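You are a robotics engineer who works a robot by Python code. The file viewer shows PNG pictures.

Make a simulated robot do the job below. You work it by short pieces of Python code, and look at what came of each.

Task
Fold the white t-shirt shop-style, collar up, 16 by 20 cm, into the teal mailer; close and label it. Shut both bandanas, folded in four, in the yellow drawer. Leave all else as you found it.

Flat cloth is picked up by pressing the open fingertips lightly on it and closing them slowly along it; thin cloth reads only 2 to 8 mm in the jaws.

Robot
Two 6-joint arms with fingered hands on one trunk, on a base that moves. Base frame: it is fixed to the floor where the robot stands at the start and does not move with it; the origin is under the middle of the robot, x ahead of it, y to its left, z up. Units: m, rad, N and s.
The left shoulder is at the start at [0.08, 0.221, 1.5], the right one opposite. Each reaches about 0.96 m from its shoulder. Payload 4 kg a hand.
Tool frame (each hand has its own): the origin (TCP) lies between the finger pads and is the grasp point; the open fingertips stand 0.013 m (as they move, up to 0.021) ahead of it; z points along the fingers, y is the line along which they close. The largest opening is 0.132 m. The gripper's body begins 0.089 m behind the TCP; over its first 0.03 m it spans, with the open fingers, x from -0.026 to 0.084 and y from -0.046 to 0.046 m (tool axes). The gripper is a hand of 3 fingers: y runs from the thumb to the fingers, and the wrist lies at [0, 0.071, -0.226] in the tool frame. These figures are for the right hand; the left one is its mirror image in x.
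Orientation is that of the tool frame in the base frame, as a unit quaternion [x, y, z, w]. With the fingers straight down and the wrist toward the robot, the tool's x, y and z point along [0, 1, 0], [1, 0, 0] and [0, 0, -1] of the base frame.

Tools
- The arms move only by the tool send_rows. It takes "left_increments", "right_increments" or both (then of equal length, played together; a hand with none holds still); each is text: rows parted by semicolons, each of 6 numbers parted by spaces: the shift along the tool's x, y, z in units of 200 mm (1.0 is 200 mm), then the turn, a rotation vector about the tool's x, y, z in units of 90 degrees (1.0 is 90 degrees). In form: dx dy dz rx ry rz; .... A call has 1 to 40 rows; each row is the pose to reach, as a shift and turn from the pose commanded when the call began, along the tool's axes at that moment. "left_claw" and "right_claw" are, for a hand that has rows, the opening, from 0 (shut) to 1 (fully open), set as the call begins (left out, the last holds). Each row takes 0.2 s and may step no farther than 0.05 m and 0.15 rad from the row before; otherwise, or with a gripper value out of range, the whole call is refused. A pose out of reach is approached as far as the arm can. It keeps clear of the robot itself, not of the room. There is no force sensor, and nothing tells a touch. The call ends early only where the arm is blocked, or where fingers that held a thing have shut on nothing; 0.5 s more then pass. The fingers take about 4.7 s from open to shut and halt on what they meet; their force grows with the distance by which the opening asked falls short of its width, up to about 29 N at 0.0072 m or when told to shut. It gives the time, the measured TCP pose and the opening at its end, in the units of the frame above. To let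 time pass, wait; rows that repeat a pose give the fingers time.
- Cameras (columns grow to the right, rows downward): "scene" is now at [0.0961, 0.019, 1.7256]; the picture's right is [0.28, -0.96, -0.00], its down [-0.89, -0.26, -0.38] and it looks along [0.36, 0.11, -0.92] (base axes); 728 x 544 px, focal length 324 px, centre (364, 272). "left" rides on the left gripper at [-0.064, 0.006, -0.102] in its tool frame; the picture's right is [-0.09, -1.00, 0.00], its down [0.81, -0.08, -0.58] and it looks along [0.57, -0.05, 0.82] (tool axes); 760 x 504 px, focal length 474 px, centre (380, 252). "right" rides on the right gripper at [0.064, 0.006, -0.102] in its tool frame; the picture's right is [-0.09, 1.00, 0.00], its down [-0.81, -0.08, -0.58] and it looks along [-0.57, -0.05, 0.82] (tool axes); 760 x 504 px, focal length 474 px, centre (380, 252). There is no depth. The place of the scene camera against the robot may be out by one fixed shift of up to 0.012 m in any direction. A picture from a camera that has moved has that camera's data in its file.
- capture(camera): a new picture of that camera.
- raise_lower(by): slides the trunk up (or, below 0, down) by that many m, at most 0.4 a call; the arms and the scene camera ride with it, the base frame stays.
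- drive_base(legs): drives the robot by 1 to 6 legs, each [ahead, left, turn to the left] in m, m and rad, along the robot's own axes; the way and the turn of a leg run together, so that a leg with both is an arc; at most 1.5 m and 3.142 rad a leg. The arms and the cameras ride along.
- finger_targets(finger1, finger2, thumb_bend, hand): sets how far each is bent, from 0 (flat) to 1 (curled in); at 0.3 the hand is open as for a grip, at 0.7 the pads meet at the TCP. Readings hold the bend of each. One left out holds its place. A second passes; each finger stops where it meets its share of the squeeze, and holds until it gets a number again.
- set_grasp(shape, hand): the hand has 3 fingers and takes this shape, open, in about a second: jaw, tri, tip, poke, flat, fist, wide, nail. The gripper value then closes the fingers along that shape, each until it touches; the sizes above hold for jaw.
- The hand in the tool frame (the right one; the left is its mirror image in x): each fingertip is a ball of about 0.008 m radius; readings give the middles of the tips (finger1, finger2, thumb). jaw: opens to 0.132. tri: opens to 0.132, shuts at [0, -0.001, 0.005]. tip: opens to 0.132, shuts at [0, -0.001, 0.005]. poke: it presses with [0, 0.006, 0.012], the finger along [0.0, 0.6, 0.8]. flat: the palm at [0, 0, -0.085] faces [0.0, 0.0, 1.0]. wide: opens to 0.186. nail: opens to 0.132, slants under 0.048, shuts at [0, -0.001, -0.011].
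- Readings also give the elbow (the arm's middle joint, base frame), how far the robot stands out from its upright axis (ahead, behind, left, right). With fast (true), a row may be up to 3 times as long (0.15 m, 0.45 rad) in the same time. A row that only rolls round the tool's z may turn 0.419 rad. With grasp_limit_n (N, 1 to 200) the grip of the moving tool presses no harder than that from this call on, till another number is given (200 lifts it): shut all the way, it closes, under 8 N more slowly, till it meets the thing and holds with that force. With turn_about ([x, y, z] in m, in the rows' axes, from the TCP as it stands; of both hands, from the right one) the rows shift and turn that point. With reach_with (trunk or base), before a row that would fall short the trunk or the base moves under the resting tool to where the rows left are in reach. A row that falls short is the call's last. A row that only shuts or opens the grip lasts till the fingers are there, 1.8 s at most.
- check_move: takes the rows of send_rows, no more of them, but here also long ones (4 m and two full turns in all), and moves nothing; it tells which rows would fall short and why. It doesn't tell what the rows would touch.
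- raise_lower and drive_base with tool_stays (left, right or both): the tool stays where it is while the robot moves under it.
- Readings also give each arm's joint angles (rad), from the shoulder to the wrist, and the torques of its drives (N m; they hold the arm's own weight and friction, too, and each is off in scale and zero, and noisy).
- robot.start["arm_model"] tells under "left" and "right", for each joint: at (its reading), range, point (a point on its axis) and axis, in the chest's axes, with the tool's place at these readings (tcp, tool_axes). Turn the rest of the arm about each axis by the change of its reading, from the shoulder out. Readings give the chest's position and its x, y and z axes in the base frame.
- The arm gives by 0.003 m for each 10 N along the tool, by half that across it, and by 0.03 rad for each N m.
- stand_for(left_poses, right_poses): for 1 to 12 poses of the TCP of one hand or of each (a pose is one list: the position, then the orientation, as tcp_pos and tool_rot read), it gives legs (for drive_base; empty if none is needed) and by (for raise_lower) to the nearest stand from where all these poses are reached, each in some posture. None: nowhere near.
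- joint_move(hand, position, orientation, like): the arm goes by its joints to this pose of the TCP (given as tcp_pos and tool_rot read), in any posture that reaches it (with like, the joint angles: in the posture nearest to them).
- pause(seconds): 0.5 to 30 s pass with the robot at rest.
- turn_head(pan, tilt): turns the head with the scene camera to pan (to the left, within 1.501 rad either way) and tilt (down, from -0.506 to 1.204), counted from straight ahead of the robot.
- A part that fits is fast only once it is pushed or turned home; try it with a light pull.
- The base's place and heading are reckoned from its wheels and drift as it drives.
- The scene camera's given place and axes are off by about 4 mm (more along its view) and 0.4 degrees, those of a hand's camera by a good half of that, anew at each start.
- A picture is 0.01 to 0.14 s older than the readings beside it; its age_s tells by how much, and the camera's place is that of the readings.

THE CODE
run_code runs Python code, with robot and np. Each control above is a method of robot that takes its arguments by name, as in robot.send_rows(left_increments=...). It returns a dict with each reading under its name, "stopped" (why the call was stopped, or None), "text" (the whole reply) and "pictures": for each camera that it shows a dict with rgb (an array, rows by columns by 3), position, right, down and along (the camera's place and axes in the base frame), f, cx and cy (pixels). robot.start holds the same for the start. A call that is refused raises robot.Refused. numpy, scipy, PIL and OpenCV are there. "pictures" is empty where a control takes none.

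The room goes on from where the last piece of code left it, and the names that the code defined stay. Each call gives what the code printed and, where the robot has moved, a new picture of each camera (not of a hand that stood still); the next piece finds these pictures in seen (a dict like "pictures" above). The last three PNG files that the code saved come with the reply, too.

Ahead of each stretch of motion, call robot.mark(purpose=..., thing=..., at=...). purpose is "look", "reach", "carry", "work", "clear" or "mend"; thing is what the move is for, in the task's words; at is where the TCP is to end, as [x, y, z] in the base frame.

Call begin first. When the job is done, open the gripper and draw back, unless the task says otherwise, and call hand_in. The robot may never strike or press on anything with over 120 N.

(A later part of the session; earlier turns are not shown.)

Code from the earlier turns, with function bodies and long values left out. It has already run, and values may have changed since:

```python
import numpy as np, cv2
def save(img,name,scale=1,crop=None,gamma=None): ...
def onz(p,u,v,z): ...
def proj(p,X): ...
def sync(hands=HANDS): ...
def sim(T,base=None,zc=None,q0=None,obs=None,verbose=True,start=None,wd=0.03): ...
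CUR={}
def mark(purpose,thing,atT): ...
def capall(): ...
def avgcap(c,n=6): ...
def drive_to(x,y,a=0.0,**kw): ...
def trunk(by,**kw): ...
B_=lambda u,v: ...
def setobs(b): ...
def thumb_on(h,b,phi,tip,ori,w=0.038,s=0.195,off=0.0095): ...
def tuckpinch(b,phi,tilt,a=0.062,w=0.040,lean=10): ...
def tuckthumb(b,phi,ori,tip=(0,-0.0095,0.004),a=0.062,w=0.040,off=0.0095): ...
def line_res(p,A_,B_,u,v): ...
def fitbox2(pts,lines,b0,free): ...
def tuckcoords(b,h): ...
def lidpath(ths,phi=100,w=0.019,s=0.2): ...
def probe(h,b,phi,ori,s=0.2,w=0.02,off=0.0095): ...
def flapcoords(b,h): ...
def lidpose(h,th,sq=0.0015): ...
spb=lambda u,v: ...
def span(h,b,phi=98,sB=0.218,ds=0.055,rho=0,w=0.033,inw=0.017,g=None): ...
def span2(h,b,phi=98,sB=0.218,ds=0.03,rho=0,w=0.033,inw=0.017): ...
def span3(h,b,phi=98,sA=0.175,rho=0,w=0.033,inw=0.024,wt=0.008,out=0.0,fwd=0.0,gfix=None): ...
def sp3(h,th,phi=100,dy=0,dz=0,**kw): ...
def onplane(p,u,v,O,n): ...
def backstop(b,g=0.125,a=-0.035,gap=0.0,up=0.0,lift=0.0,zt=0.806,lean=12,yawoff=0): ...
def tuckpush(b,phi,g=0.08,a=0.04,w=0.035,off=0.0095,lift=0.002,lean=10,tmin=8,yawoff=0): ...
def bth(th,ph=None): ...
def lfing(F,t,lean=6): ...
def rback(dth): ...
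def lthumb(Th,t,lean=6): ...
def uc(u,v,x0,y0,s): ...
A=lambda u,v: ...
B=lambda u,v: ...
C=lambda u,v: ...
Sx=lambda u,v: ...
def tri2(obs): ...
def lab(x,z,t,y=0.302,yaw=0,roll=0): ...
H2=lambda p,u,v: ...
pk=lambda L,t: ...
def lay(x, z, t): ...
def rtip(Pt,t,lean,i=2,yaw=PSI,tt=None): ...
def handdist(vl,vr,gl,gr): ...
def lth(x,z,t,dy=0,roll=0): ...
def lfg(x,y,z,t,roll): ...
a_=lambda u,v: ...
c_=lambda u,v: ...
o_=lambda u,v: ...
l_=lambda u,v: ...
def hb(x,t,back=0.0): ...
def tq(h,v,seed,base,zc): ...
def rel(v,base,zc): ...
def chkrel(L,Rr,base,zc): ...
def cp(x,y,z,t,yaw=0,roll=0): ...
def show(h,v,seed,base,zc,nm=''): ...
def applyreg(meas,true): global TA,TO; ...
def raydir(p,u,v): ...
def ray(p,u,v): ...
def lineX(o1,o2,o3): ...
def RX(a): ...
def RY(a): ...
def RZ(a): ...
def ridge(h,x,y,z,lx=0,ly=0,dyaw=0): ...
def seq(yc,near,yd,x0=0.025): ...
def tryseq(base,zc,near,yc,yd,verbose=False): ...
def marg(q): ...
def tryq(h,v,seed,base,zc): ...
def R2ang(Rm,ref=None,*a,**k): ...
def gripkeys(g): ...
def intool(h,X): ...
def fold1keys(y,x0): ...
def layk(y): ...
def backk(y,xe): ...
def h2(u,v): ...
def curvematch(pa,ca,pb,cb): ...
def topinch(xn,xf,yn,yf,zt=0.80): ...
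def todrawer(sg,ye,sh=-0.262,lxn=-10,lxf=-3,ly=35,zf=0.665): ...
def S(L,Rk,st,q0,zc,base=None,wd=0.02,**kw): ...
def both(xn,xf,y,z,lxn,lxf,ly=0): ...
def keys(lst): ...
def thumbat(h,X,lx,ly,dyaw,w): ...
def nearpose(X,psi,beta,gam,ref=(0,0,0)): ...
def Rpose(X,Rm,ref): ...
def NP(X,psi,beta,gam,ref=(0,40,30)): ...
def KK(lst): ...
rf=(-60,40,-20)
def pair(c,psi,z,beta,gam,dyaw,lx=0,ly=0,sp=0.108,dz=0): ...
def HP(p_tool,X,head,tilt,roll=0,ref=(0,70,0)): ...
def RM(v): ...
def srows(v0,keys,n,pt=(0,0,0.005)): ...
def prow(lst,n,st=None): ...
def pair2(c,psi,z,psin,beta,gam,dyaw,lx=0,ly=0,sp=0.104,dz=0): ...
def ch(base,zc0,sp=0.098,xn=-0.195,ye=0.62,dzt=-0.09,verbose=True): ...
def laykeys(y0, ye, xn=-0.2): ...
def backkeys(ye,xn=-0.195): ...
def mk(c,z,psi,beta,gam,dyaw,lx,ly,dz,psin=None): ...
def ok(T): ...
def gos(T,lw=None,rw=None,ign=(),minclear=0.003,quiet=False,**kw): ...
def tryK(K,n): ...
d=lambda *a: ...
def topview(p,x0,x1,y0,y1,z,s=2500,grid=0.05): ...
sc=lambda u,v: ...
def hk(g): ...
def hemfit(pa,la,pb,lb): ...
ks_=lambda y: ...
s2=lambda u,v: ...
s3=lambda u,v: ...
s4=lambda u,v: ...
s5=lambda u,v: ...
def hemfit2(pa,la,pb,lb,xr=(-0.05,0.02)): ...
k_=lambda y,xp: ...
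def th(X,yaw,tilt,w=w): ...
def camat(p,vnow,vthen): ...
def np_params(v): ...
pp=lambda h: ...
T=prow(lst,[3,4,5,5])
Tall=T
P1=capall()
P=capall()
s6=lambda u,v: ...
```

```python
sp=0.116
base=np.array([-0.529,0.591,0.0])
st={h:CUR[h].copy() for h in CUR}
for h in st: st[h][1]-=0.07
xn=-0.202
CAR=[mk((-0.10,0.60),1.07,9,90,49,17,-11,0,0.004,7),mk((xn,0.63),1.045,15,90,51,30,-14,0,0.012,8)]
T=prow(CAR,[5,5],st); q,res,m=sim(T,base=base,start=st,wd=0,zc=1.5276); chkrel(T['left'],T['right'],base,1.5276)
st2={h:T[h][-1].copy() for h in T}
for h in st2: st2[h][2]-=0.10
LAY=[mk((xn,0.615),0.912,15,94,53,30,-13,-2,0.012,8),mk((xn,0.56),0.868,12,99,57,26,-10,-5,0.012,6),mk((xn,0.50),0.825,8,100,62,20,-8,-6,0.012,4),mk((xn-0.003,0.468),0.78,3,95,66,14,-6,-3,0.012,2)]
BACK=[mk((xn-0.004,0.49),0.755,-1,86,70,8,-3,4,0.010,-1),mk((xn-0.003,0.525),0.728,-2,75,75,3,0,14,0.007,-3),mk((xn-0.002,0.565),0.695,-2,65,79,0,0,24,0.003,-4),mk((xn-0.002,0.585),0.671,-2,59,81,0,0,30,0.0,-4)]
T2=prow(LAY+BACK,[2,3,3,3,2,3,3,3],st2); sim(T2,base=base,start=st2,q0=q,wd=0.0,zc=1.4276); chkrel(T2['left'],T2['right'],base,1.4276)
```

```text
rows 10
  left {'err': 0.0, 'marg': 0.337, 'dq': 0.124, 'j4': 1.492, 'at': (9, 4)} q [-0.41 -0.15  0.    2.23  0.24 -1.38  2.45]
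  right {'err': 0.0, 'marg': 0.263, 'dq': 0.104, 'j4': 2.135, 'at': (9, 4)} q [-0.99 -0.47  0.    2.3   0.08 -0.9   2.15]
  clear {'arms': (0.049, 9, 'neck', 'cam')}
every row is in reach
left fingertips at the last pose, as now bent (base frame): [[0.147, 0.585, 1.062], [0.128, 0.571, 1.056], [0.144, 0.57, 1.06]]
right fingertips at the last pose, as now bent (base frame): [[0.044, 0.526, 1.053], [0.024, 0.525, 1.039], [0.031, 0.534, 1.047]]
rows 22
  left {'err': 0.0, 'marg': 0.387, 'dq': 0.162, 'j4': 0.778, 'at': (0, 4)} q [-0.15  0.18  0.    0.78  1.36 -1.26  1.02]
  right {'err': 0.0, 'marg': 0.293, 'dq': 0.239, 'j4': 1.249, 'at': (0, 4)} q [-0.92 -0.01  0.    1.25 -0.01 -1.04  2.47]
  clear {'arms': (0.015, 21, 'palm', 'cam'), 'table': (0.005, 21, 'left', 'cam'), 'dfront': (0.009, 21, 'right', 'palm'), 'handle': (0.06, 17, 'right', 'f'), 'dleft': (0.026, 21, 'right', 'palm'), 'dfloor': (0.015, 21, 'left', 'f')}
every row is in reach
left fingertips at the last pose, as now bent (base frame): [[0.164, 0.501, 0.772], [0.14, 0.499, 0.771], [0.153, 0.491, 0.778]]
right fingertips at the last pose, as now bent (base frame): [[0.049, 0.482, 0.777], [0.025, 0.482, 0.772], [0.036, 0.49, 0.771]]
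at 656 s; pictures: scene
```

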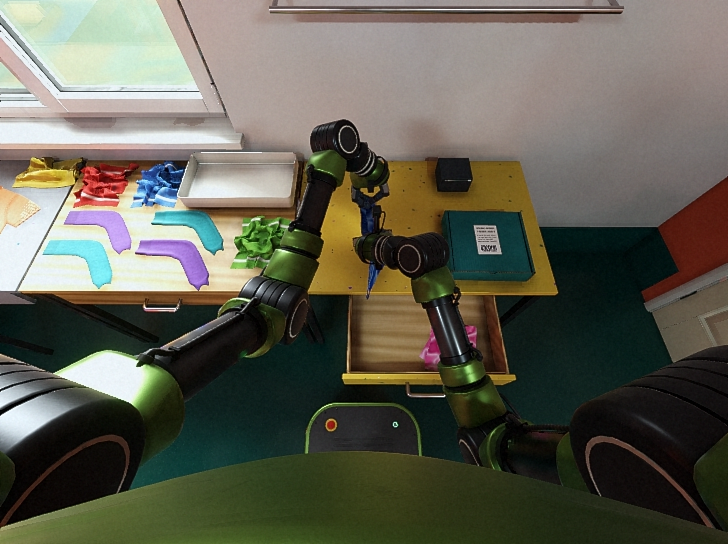

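```python
mark('carry','blue bandana',CAR[-1][1])
drive_to(-0.53,0.591,0.0); sync()
T=prow(CAR,[5,5]); gos(T)
P=capall(); P['scene']=avgcap('scene',4)
save(P['scene']['rgb'],'s.png',6,crop=(290,250,450,390))
```

```text
left T [0.1237 0.5714 1.0812] [93.9  7.9  0.5] err mm [0. 0. 0.] w 0.0 bend [0.73, 0.72, 0.69]
right T [0.0058 0.5648 1.0885] [-81.8  42.9   4.5] err mm [0. 0. 0.] w 0.0 bend [0.7, 0.72, 0.7]
t 658.1 base T [-0.5287  0.5927] -0.0043 chest z 1.5274
rows 10
  left {'err': 0.0, 'marg': 0.335, 'dq': 0.128, 'j4': 1.498, 'at': (9, 4)} q [-0.41 -0.15  0.    2.23  0.24 -1.38  2.46]
  right {'err': 0.0, 'marg': 0.262, 'dq': 0.104, 'j4': 2.137, 'at': (9, 4)} q [-0.99 -0.47  0.    2.3   0.08 -0.9   2.14]
  clear {'arms': (0.049, 9, 'neck', 'cam')}
left T [-0.0921  0.6574  1.0625] [120.5  12.3   7. ] err mm [-1.1 -2.   0.6] w 0.0 bend [0.73, 0.73, 0.69]
right T [-0.2061  0.6276  1.0495] [-79.6  38.3   6.9] err mm [-1.  -1.9  0.6] w 0.0 bend [0.7, 0.72, 0.7]
t 661.6 base T [-0.5287  0.5927] -0.0043 chest z 1.5274
at 663 s; pictures: scene, right, left, s.png
```

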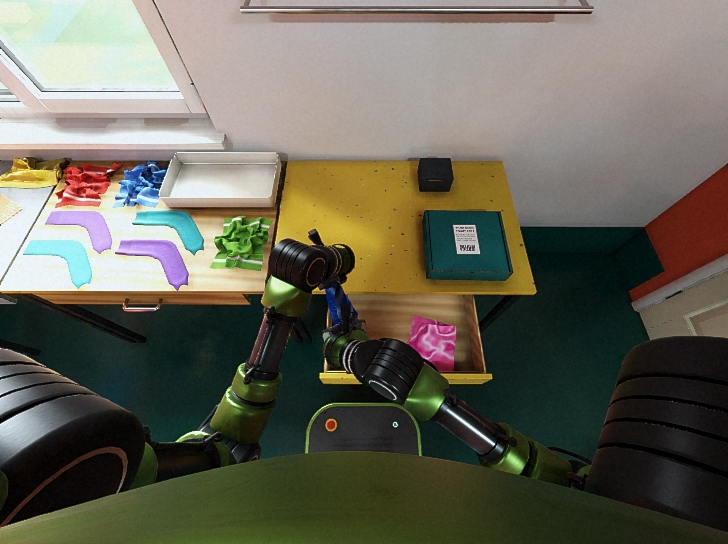

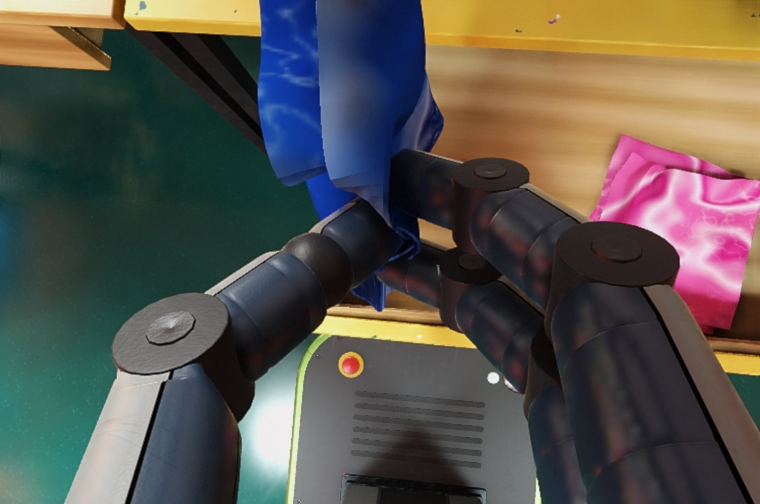

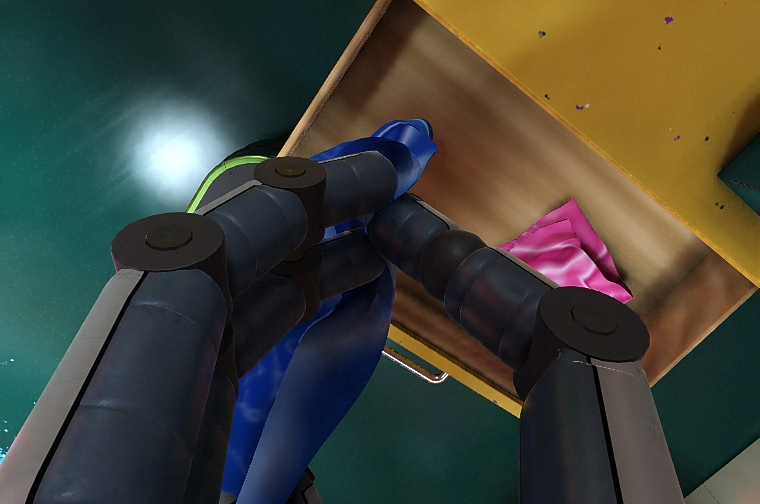

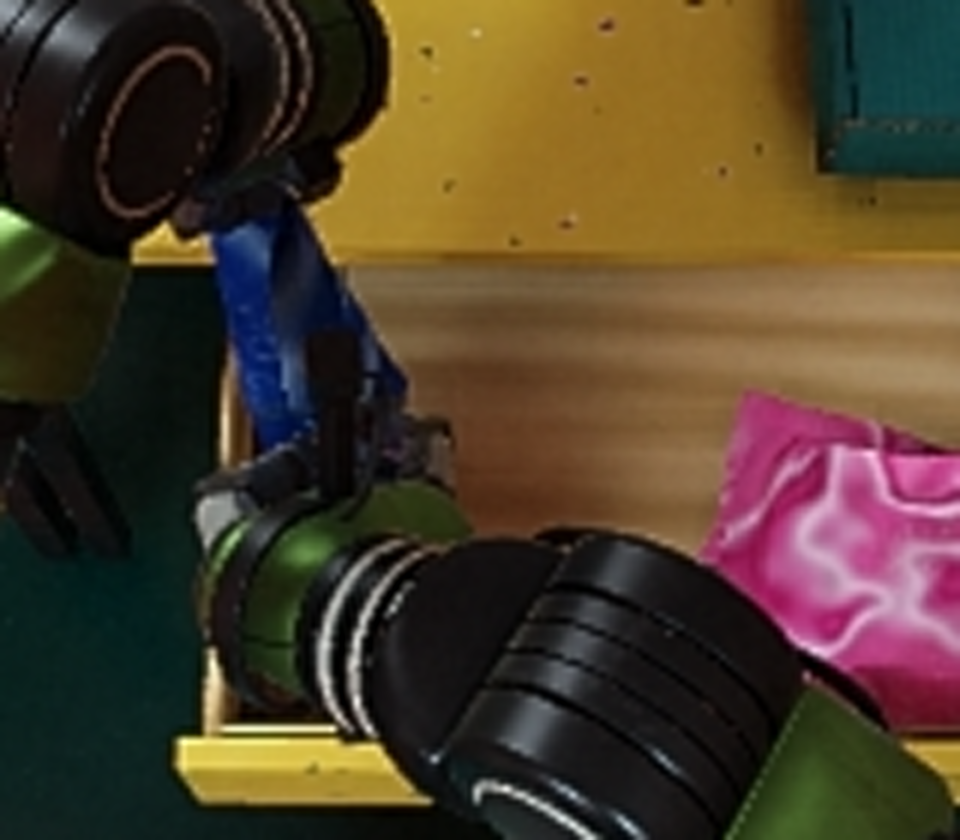

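```python
s7=lambda u,v:(290+(u+0.5)/6-0.5,250+(v+0.5)/6-0.5)
print('near tail',[np.round(onz(P['right'],381,310,z),3) for z in (0.76,0.775,0.79)])
print('far tail',tri2([(P['left'],431,128),(P['right'],444,121)]), tri2([(P['left'],431,128),(P['scene'],*s7(407,385))]), tri2([(P['right'],444,121),(P['scene'],*s7(407,385))]))
print([np.round(onz(P['left'],428,122,z),3) for z in (0.75,0.765,0.78)])
print('drawer left rim',[np.round(onz(P['left'],*uv,0.72),3) for uv in [(385,5),(290,155)]],'table edge',np.round(onz(P['left'],560,132,0.76),3), 'front rim',np.round(onz(P['right'],400,319,0.733),3))
print('pink corner',np.round(onz(P['left'],573,198,0.645),3))
print(pp('left'),pp('right'))
```

```text
near tail [array([-0.242,  0.644,  0.76 ]), array([-0.241,  0.643,  0.775]), array([-0.24 ,  0.642,  0.79 ])]
far tail (array([-0.0687,  0.6026,  0.7412]), [[2.2, 0.7], [-2.2, 0.7]]) (array([-0.0691,  0.6052,  0.7462]), [[0.4, 0.1], [-0.3, 0.2]]) (array([-0.0887,  0.6033,  0.801 ]), [[0.0, -0.2], [-0.0, 0.1]])
[array([-0.067,  0.611,  0.75 ]), array([-0.066,  0.614,  0.765]), array([-0.066,  0.616,  0.78 ])]
drawer left rim [array([-0.01 ,  0.697,  0.72 ]), array([-0.168,  0.697,  0.72 ])] table edge [-0.007  0.513  0.76 ] front rim [-0.251  0.628  0.733]
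pink corner [-0.04   0.403  0.645]
[-0.09   0.66   1.057] [-0.202  0.63   1.045]
at 663 s; pictures: none, as the robot has not moved
```

```python
K=[mk((-0.162,0.622),1.043,20,90,52,34,-14,0,0.022,10)]
T=prow(K,[4]); gos(T)
trunk(-0.10); sync()
P=capall(); P['scene']=avgcap('scene',4)
save(P['scene']['rgb'],'s.png',6,crop=(290,240,450,380))
```

```text
rows 4
  left {'err': 0.0, 'marg': 0.353, 'dq': 0.025, 'j4': 2.157, 'at': (0, 4)} q [-0.38 -0.06  0.    2.16  0.21 -1.4   2.5 ]
  right {'err': 0.0, 'marg': 0.269, 'dq': 0.07, 'j4': 2.267, 'at': (0, 4)} q [-0.79 -0.41  0.    2.27  0.32 -0.98  1.88]
  clear {'arms': (0.05, 0, 'neck', 'cam')}
left T [-0.0549  0.6596  1.07  ] [125.   11.5   8.1] err mm [-0.9 -1.4  0.1] w 0.0 bend [0.73, 0.73, 0.69]
right T [-0.1652  0.6199  1.0473] [-77.3  37.4   7.9] err mm [-0.2 -1.6  0.4] w 0.0 bend [0.7, 0.72, 0.7]
t 665.0 base T [-0.5287  0.5927] -0.0043 chest z 1.5274
left T [-0.0546  0.6598  0.9709] [125.   11.5   8.1] err mm [0. 0. 0.] w 0.0 bend [0.73, 0.73, 0.69]
right T [-0.1646  0.6195  0.9482] [-77.3  37.3   8. ] err mm [0. 0. 0.] w 0.0 bend [0.7, 0.72, 0.7]
t 666.8 base T [-0.5287  0.5927] -0.0043 chest z 1.4273
at 667 s; pictures: scene, right, left, s.png
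```

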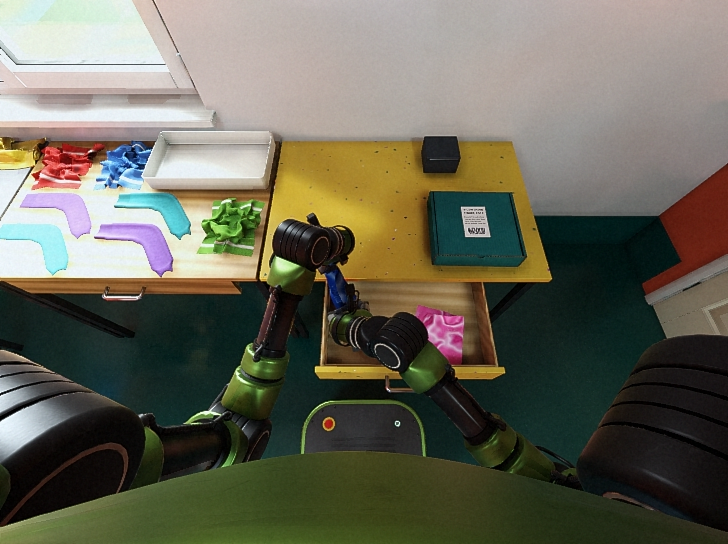

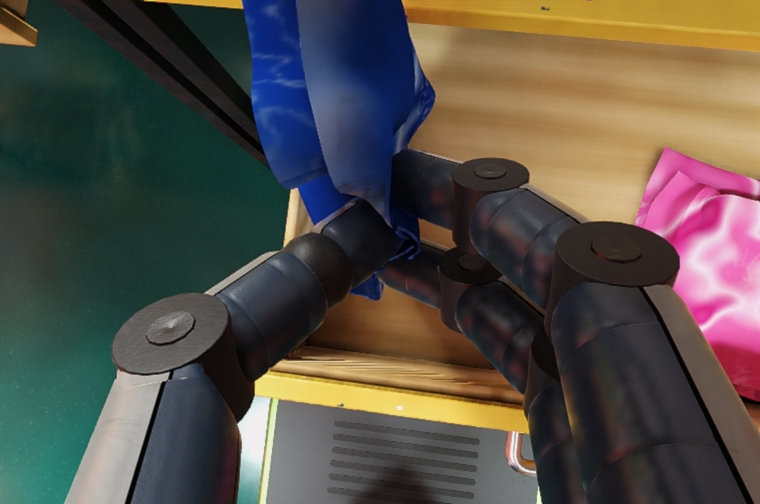

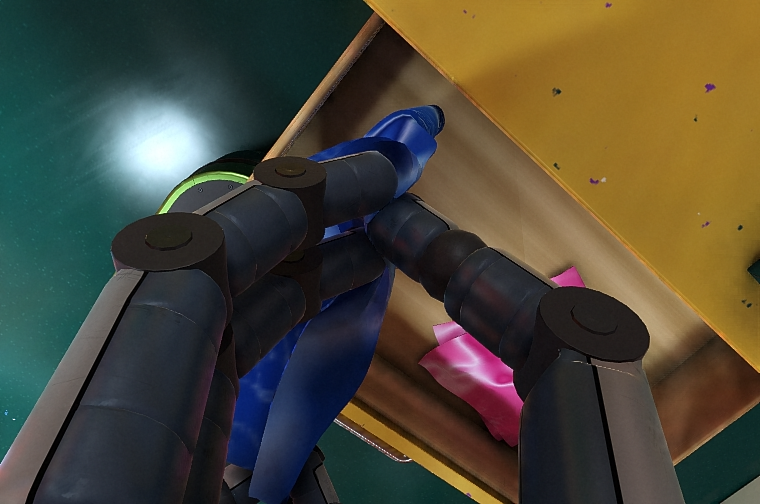

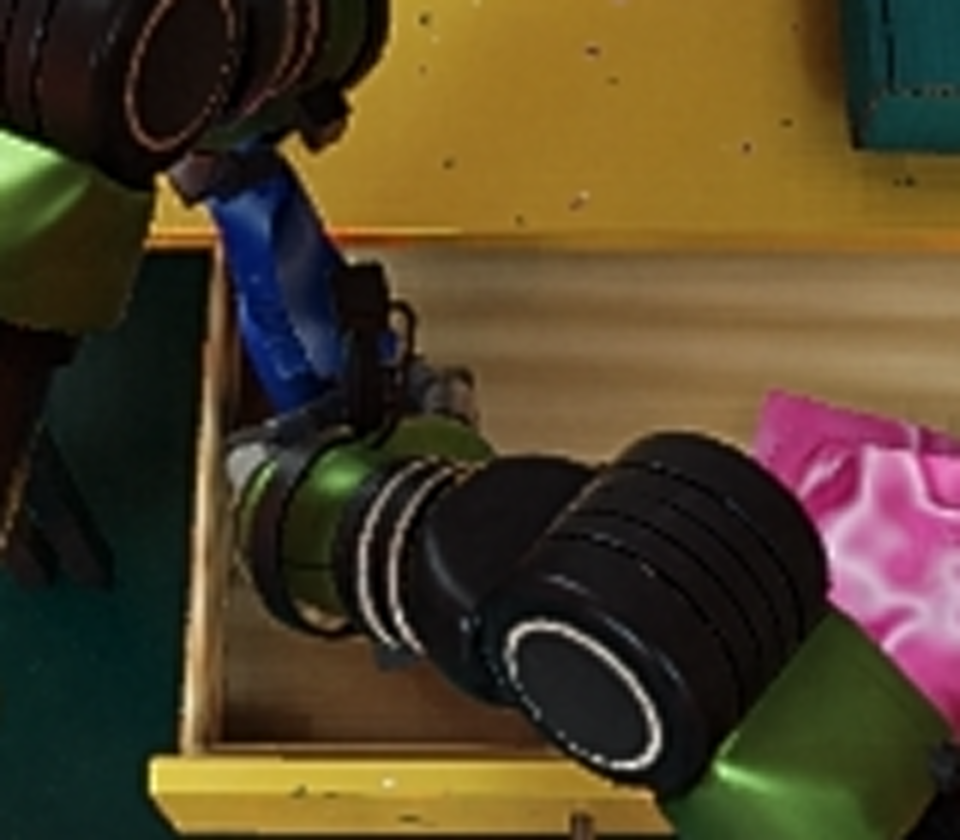

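```python
print('near tail',[np.round(onz(P['right'],379,299,z),3) for z in (0.66,0.675,0.69)])
print('far tail',tri2([(P['left'],441,112),(P['right'],436,95)]))
print([np.round(onz(P['left'],440,110,z),3) for z in (0.645,0.66,0.675)])
```

```text
near tail [array([-0.196,  0.636,  0.66 ]), array([-0.195,  0.635,  0.675]), array([-0.194,  0.634,  0.69 ])]
far tail (array([-0.0112,  0.6081,  0.6475]), [[3.4, 1.1], [-3.4, 1.3]])
[array([-0.012,  0.613,  0.645]), array([-0.012,  0.615,  0.66 ]), array([-0.013,  0.617,  0.675])]
at 667 s; pictures: none, as the robot has not moved
```

```python
LAY=[mk((-0.170,0.60),0.915,18,94,53,32,-13,-2,0.024,9),mk((-0.180,0.555),0.868,12,99,57,26,-11,-5,0.026,6),mk((-0.191,0.505),0.822,5,100,62,18,-8,-6,0.026,3),mk((-0.198,0.468),0.777,-2,95,66,12,-6,-3,0.024,0)]
T=prow(LAY,[2,3,3,3])
mark('work','blue bandana',LAY[-1][1])
gos(T)
P=capall(); P['scene']=avgcap('scene',4)
save(P['scene']['rgb'],'s.png',6,crop=(310,260,470,390))
```

```text
rows 11
  left {'err': 0.0, 'marg': 0.447, 'dq': 0.082, 'j4': 1.437, 'at': (0, 4)} q [-0.73  0.16  0.    1.44  0.34 -1.04  2.39]
  right {'err': 0.0, 'marg': 0.313, 'dq': 0.111, 'j4': 1.935, 'at': (0, 4)} q [-0.06 -0.57  0.    1.93  0.89 -1.08  1.16]
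  clear {'arms': (0.041, 10, 'palm', 'cam'), 'dfront': (0.051, 10, 'right', 'f')}
left T [-0.0835  0.4633  0.8052] [102.1   5.5   4.2] err mm [-0.9 -0.3 -0.8] w 0.0 bend [0.73, 0.72, 0.69]
right T [-0.2012  0.4669  0.7809] [-90.1  23.9   4.6] err mm [-1.2 -0.7 -0.7] w 0.0 bend [0.7, 0.72, 0.7]
t 670.0 base T [-0.5287  0.5927] -0.0043 chest z 1.4275
at 670 s; pictures: scene, right, left, s.png
```

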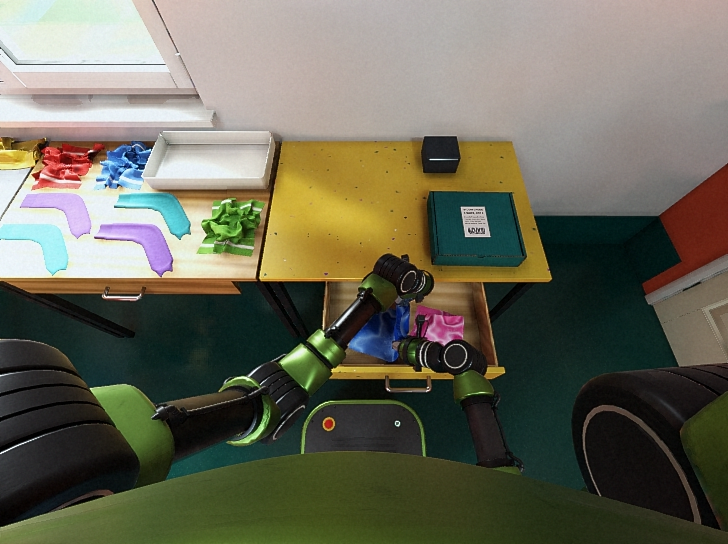

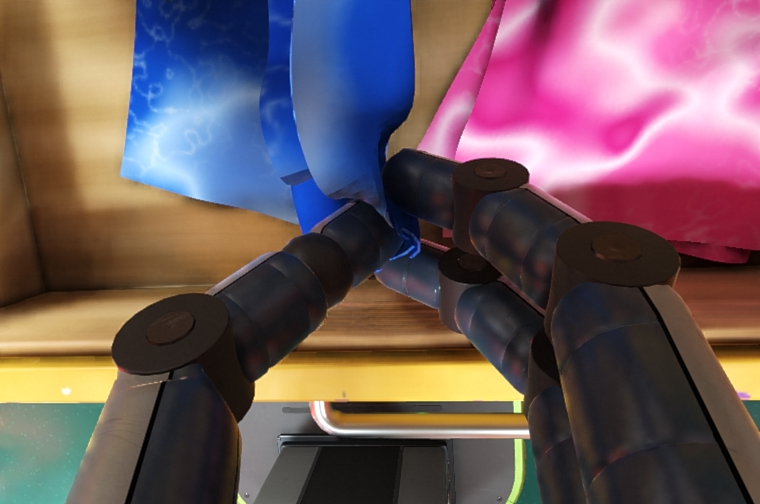

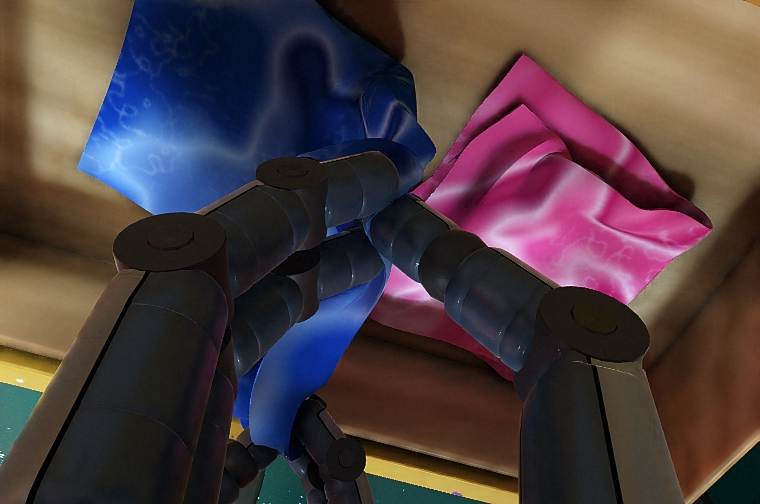

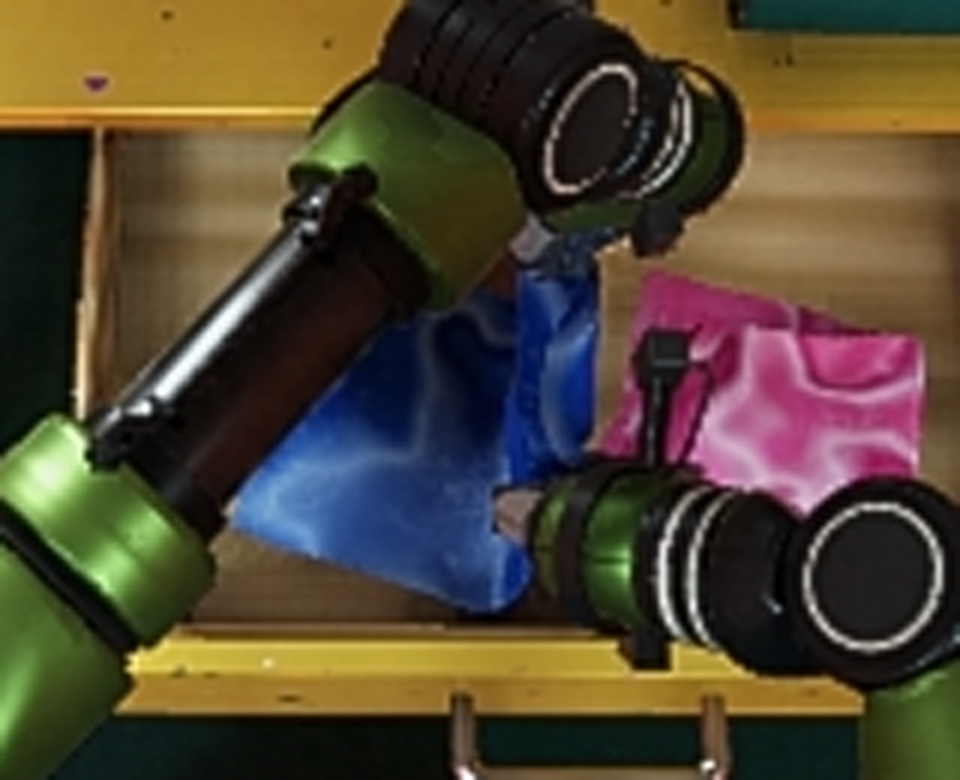

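```python
z=0.645
s8=lambda u,v:(310+(u+0.5)/6-0.5,260+(v+0.5)/6-0.5)
print('R: near corner',onz(P['right'],121,177,z),'tail',onz(P['right'],137,0,z),'near edge',onz(P['right'],295,222,z))
print('L: near corner',onz(P['left'],77,167,z),'tail',onz(P['left'],128,0,z),'near edge',onz(P['left'],150,212,z),'far edge',onz(P['left'],317,0,z),onz(P['left'],395,62,z))
print('scene',[np.round(onz(P['scene'],*s8(*uv),z),3) for uv in [(230,524),(480,610),(478,292),(515,300)]])
ims=[topview(P[c],-0.27,0.02,0.40,0.68,0.646,1800) for c in ('right','left','scene')]
save(np.hstack(ims),'t.png',1,gamma=0.7)
```

```text
R: near corner [-0.1794  0.632   0.645 ] tail [-0.0893  0.6045  0.645 ] near edge [-0.2118  0.5331  0.645 ]
L: near corner [-0.1782  0.6323  0.645 ] tail [-0.0754  0.6063  0.645 ] near edge [-0.1948  0.5867  0.645 ] far edge [-0.046   0.5126  0.645 ] [-0.062   0.4655  0.645 ]
scene [array([-0.177,  0.634,  0.645]), array([-0.223,  0.505,  0.645]), array([-0.05 ,  0.499,  0.645]), array([-0.055,  0.478,  0.645])]
at 670 s; pictures: t.png
```

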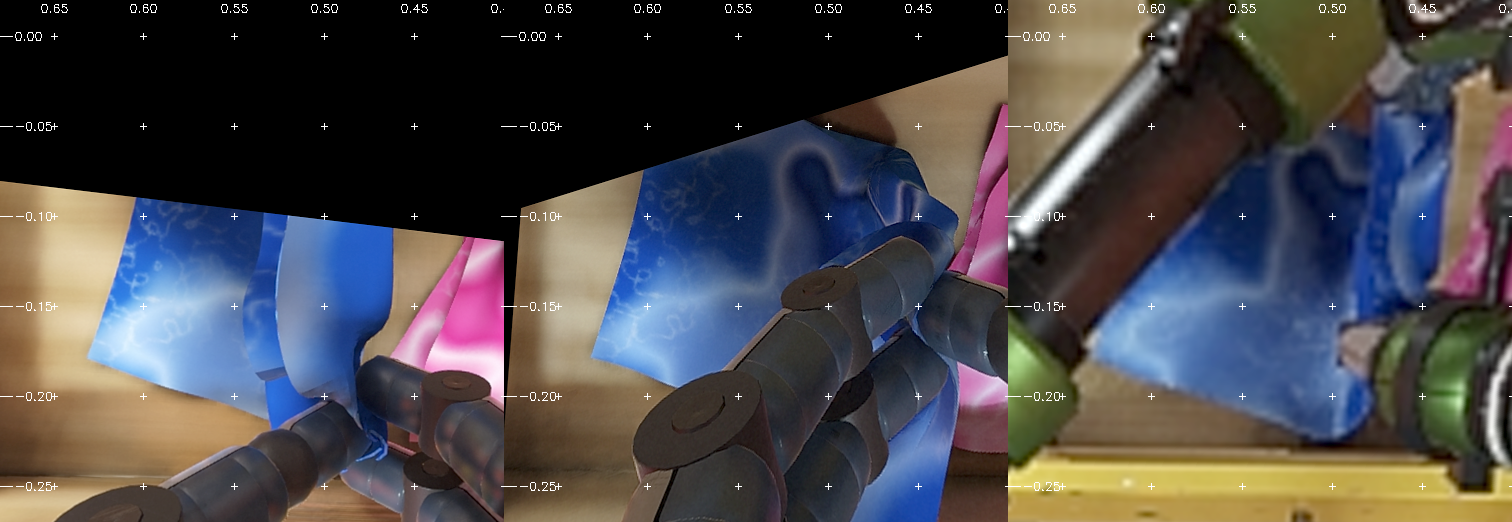

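```python
def pr(nX,fX,psin,beta,gam,dyaw,lx,ly): return ridge('left',fX[0],fX[1],fX[2],lx,ly,dyaw),NP(nX,psin,beta,gam,rf)
for psin,gam,dy,lx in ((-8,70,0,-6),(-8,70,6,-4),(-5,71,0,-7),(-10,68,-5,-9),(-3,72,8,-5)):
    print('==',psin,gam,dy,lx)
    K=[pr([-0.207,0.492,0.752],[-0.09,0.468,0.775],-3,86,66,8,-6,4),pr([-0.202,0.525,0.727],[-0.087,0.50,0.742],-5,75,67,4,-6,14),pr([-0.194,0.560,0.695],[-0.079,0.542,0.702],psin,65,gam,dy,lx,24),pr([-0.189,0.577,0.671],[-0.074,0.563,0.670],psin,59,gam,dy,lx,30)]
    T=prow(K,[2,3,3,3]); sim(T,wd=0.0)
```

```text
== -8 70 0 -6
rows 11
  left {'err': 0.0, 'marg': 0.718, 'dq': 0.169, 'j4': 0.8, 'at': (0, 7)} q [-0.2   0.16  0.    0.8   1.44 -1.14  0.95]
  right {'err': 0.0, 'marg': 0.446, 'dq': 0.266, 'j4': 1.263, 'at': (10, 7)} q [-0.97 -0.05  0.    1.26 -0.19 -0.94  2.56]
  clear {'arms': (0.015, 10, 'neck', 'cam'), 'table': (0.005, 10, 'left', 'cam'), 'dfront': (0.003, 10, 'right', 'palm'), 'handle': (0.063, 5, 'right', 'f'), 'dleft': (0.027, 10, 'right', 'palm'), 'dfloor': (0.014, 10, 'left', 'f')}
== -8 70 6 -4
rows 11
  left {'err': 0.0, 'marg': 0.718, 'dq': 0.157, 'j4': 0.85, 'at': (0, 7)} q [-0.22  0.12  0.    0.85  1.47 -1.07  1.  ]
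  right {'err': 0.0, 'marg': 0.446, 'dq': 0.266, 'j4': 1.263, 'at': (10, 7)} q [-0.97 -0.05  0.    1.26 -0.19 -0.94  2.56]
  clear {'arms': (0.012, 10, 'neck', 'cam'), 'table': (0.007, 10, 'left', 'cam'), 'dfront': (0.003, 10, 'right', 'palm'), 'handle': (0.063, 5, 'right', 'f'), 'dleft': (0.027, 10, 'right', 'palm'), 'dfloor': (0.014, 10, 'left', 'f')}
== -5 71 0 -7
rows 11
  left {'err': 0.0, 'marg': 0.718, 'dq': 0.171, 'j4': 0.816, 'at': (0, 7)} q [-0.21  0.15  0.    0.82  1.45 -1.13  0.93]
  right {'err': 0.0, 'marg': 0.512, 'dq': 0.266, 'j4': 1.276, 'at': (10, 7)} q [-0.96 -0.06  0.    1.28 -0.15 -0.94  2.49]
  clear {'arms': (0.013, 10, 'neck', 'cam'), 'table': (0.007, 10, 'left', 'cam'), 'dfront': (0.003, 10, 'right', 'palm'), 'handle': (0.064, 5, 'right', 'f'), 'dleft': (0.028, 10, 'right', 'palm'), 'dfloor': (0.014, 10, 'left', 'f')}
== -10 68 -5 -9
rows 11
  left {'err': 0.0, 'marg': 0.718, 'dq': 0.199, 'j4': 0.773, 'at': (0, 7)} q [-0.2   0.17  0.    0.77  1.42 -1.18  0.88]
  right {'err': 0.0, 'marg': 0.389, 'dq': 0.266, 'j4': 1.255, 'at': (10, 7)} q [-0.98 -0.05  0.    1.26 -0.23 -0.93  2.61]
  clear {'arms': (0.016, 10, 'neck', 'cam'), 'table': (0.006, 10, 'left', 'cam'), 'dfront': (0.002, 10, 'right', 'palm'), 'handle': (0.063, 5, 'right', 'f'), 'dleft': (0.025, 10, 'right', 'palm'), 'dfloor': (0.014, 10, 'left', 'f')}
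== -3 72 8 -5
rows 11
  left {'err': 0.0, 'marg': 0.718, 'dq': 0.157, 'j4': 0.888, 'at': (0, 7)} q [-0.23  0.09  0.    0.89  1.5  -1.02  1.  ]
  right {'err': 0.0, 'marg': 0.559, 'dq': 0.266, 'j4': 1.282, 'at': (10, 7)} q [-0.95 -0.06  0.    1.28 -0.12 -0.95  2.44]
  clear {'arms': (0.008, 10, 'neck', 'cam'), 'table': (0.011, 10, 'left', 'cam'), 'dfront': (0.003, 10, 'right', 'palm'), 'handle': (0.064, 5, 'right', 'f'), 'dleft': (0.029, 10, 'right', 'palm'), 'dfloor': (0.014, 10, 'left', 'f')}
at 670 s; pictures: none, as the robot has not moved
```

```python
psin,gam,dy,lx=-8,72,2,-6
K=[pr([-0.207,0.492,0.752],[-0.09,0.468,0.775],-3,86,66,8,-6,4),pr([-0.202,0.525,0.727],[-0.087,0.50,0.742],-5,75,68,4,-6,14),pr([-0.194,0.560,0.697],[-0.079,0.542,0.704],psin,65,gam,dy,lx,24)]
T=prow(K,[2,3,3]); gos(T)
P=capall(); P['scene']=avgcap('scene',4)
save(P['scene']['rgb'],'s.png',6,crop=(310,260,470,390))
save(P['left']['rgb'],'l.png',2,gamma=0.55)
save(P['right']['rgb'],'r.png',2,gamma=0.6)
```

```text
rows 8
  left {'err': 0.0, 'marg': 0.718, 'dq': 0.158, 'j4': 1.128, 'at': (0, 7)} q [-0.32  0.04  0.    1.13  1.27 -1.01  1.26]
  right {'err': 0.0, 'marg': 0.548, 'dq': 0.266, 'j4': 1.489, 'at': (7, 7)} q [-0.89 -0.17  0.    1.49 -0.07 -0.95  2.45]
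  clear {'arms': (0.013, 7, 'neck', 'cam'), 'table': (0.039, 7, 'left', 'cam'), 'dfront': (0.025, 4, 'right', 'f'), 'handle': (0.064, 5, 'right', 'f'), 'dleft': (0.063, 7, 'right', 'th'), 'dfloor': (0.044, 7, 'right', 'th')}
left T [-0.0799  0.544   0.7081] [ 91.9   6.8 -23.6] err mm [-0.3 -0.  -0.4] w 0.0 bend [0.73, 0.72, 0.74]
right T [-0.1963  0.5623  0.7004] [-97.8  14.5 -27.1] err mm [-1.1  0.1 -0.9] w 0.0 bend [0.7, 0.72, 0.7]
t 672.9 base T [-0.5287  0.5927] -0.0043 chest z 1.4275
at 673 s; pictures: scene, right, left, s.png, l.png, r.png
```

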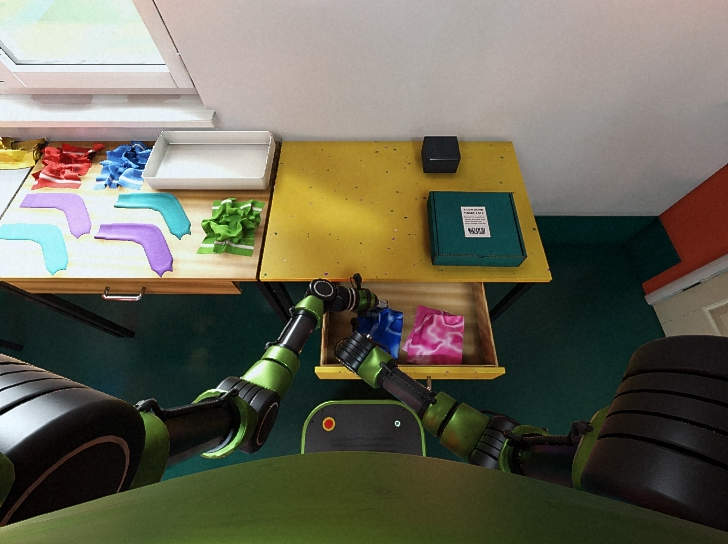

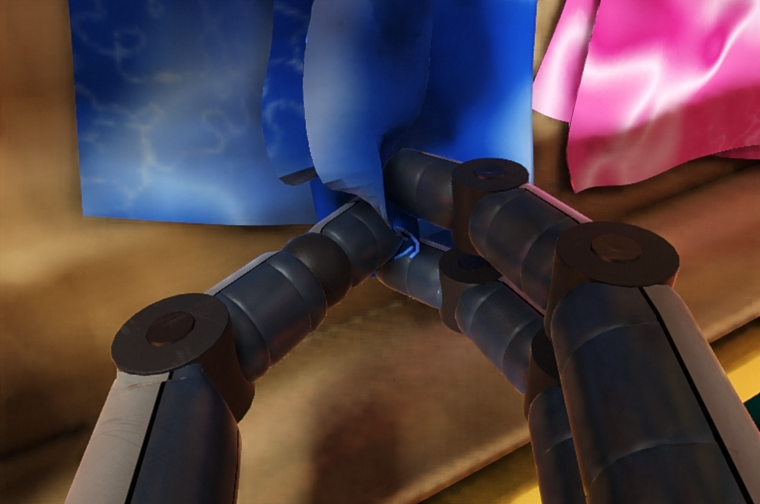

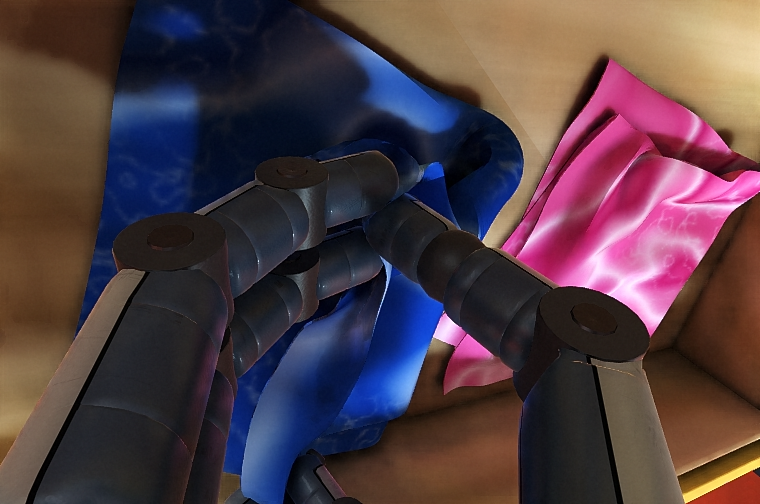

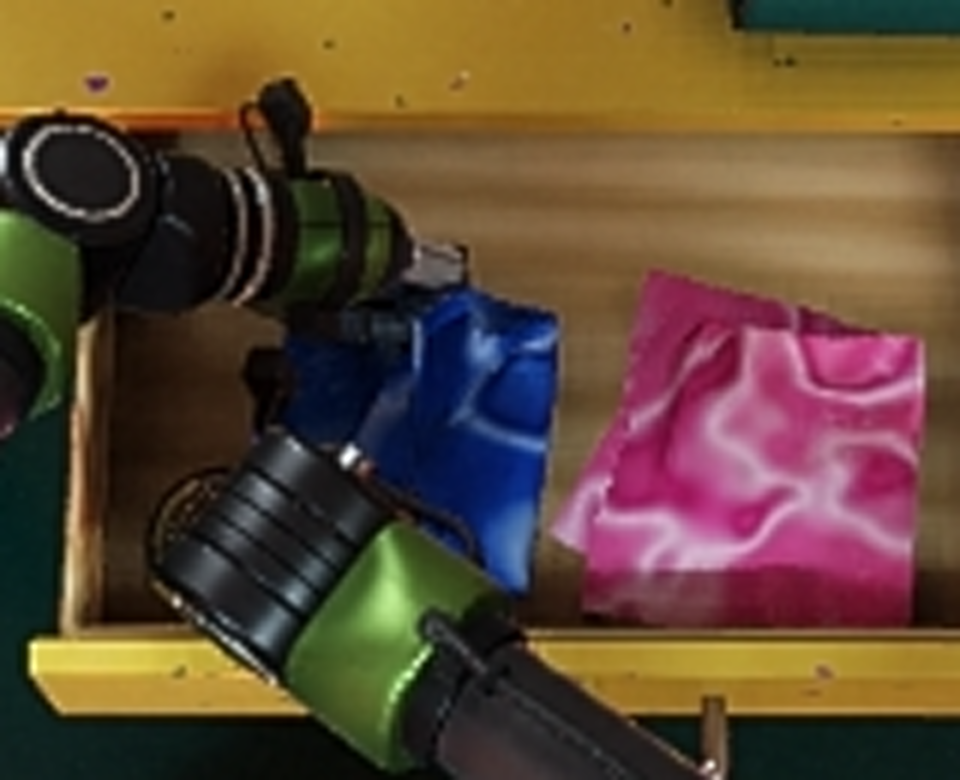

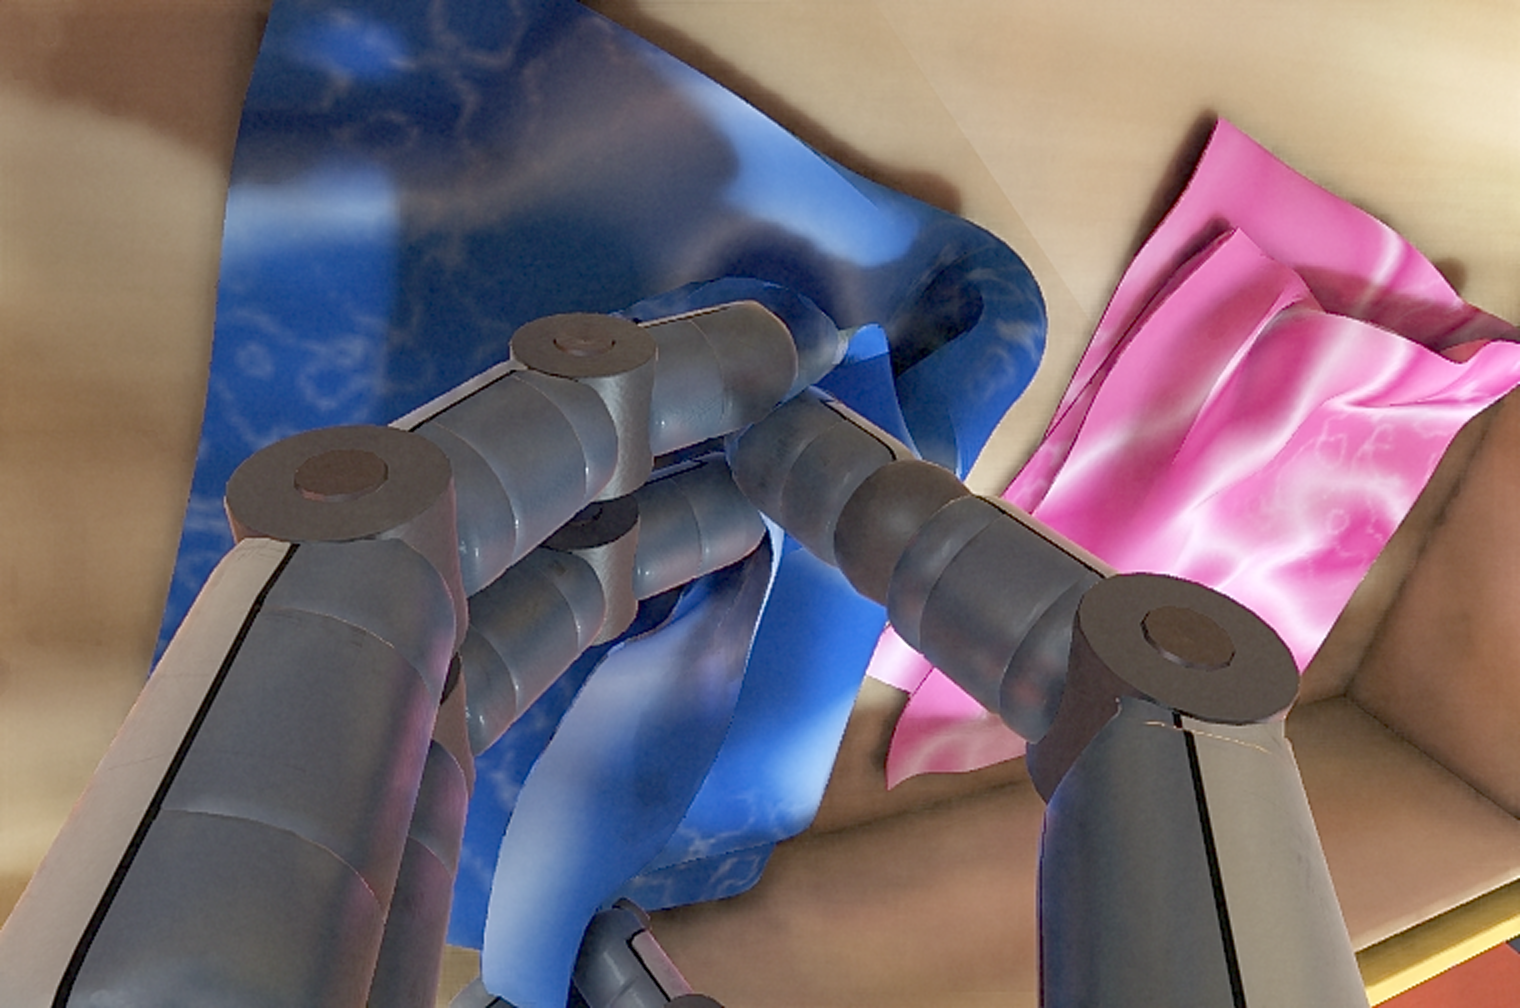

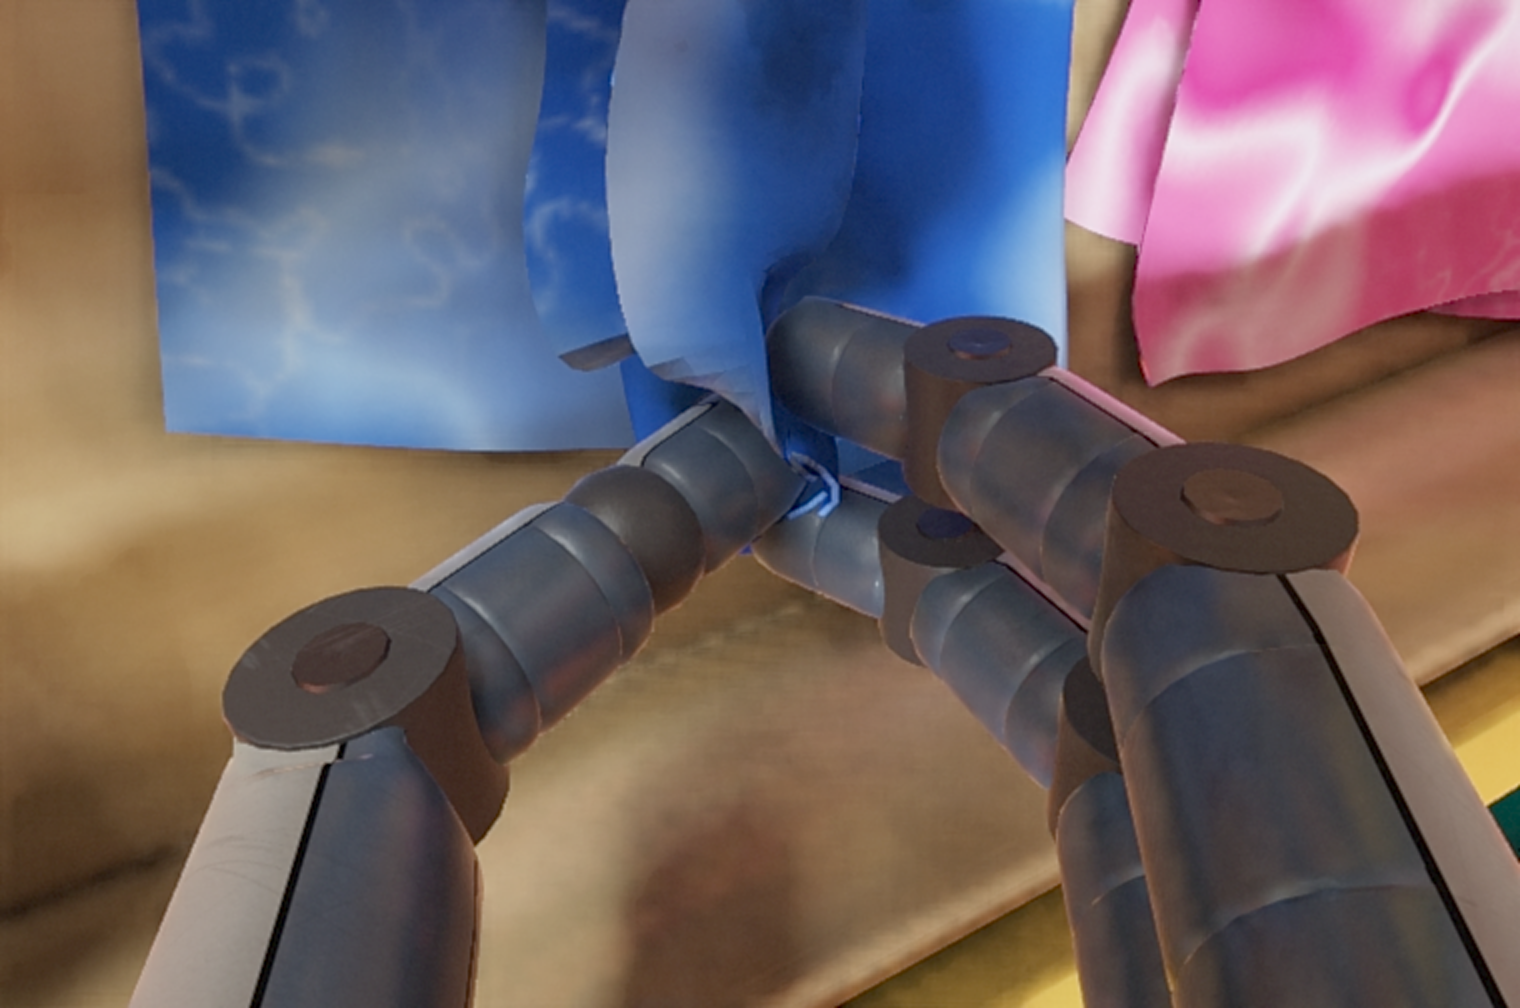

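```python
z=0.645
print('R: near corner',onz(P['right'],83,216,z),'tail',onz(P['right'],68,0,z))
print('L: tail',onz(P['left'],135,0,z),onz(P['left'],77,335,z),'far edge',onz(P['left'],290,0,z),onz(P['left'],420,85,z))
print('fold R',[np.round(onz(P['right'],*uv,0.655),3) for uv in [(537,0),(534,170)]],'fold L',[np.round(onz(P['left'],*uv,0.66),3) for uv in [(523,160),(440,320),(405,413)]])
print('fold scene',[np.round(onz(P['scene'],*s8(*uv),0.655),3) for uv in [(558,315),(545,450),(527,592),(470,290)]])
print('L3 corner',tri2([(P['right'],281,181),(P['left'],224,472)]))
print('L4 corner',tri2([(P['right'],322,185),(P['left'],243,495)]))
print(pp('right'),pp('left'))
```

```text
R: near corner [-0.178   0.6336  0.645 ] tail [-0.1221  0.6154  0.645 ]
L: tail [-0.0355  0.5932  0.645 ] [-0.1466  0.6237  0.645 ] far edge [-0.0306  0.5496  0.645 ] [-0.0536  0.4985  0.645 ]
fold R [array([-0.146,  0.468,  0.655]), array([-0.206,  0.477,  0.655])] fold L [array([-0.079,  0.452,  0.66 ]), array([-0.158,  0.476,  0.66 ]), array([-0.217,  0.485,  0.66 ])]
fold scene [array([-0.067,  0.457,  0.655]), array([-0.142,  0.469,  0.655]), array([-0.216,  0.482,  0.655]), array([-0.052,  0.504,  0.655])]
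L3 corner (array([-0.1766,  0.5819,  0.6954]), [[3.1, -0.6], [-2.2, 0.2]])
L4 corner (array([-0.1783,  0.5762,  0.7052]), [[-1.7, 0.3], [1.2, -0.0]])
[-0.194  0.56   0.697] [-0.079  0.542  0.704]
at 673 s; pictures: none, as the robot has not moved
```

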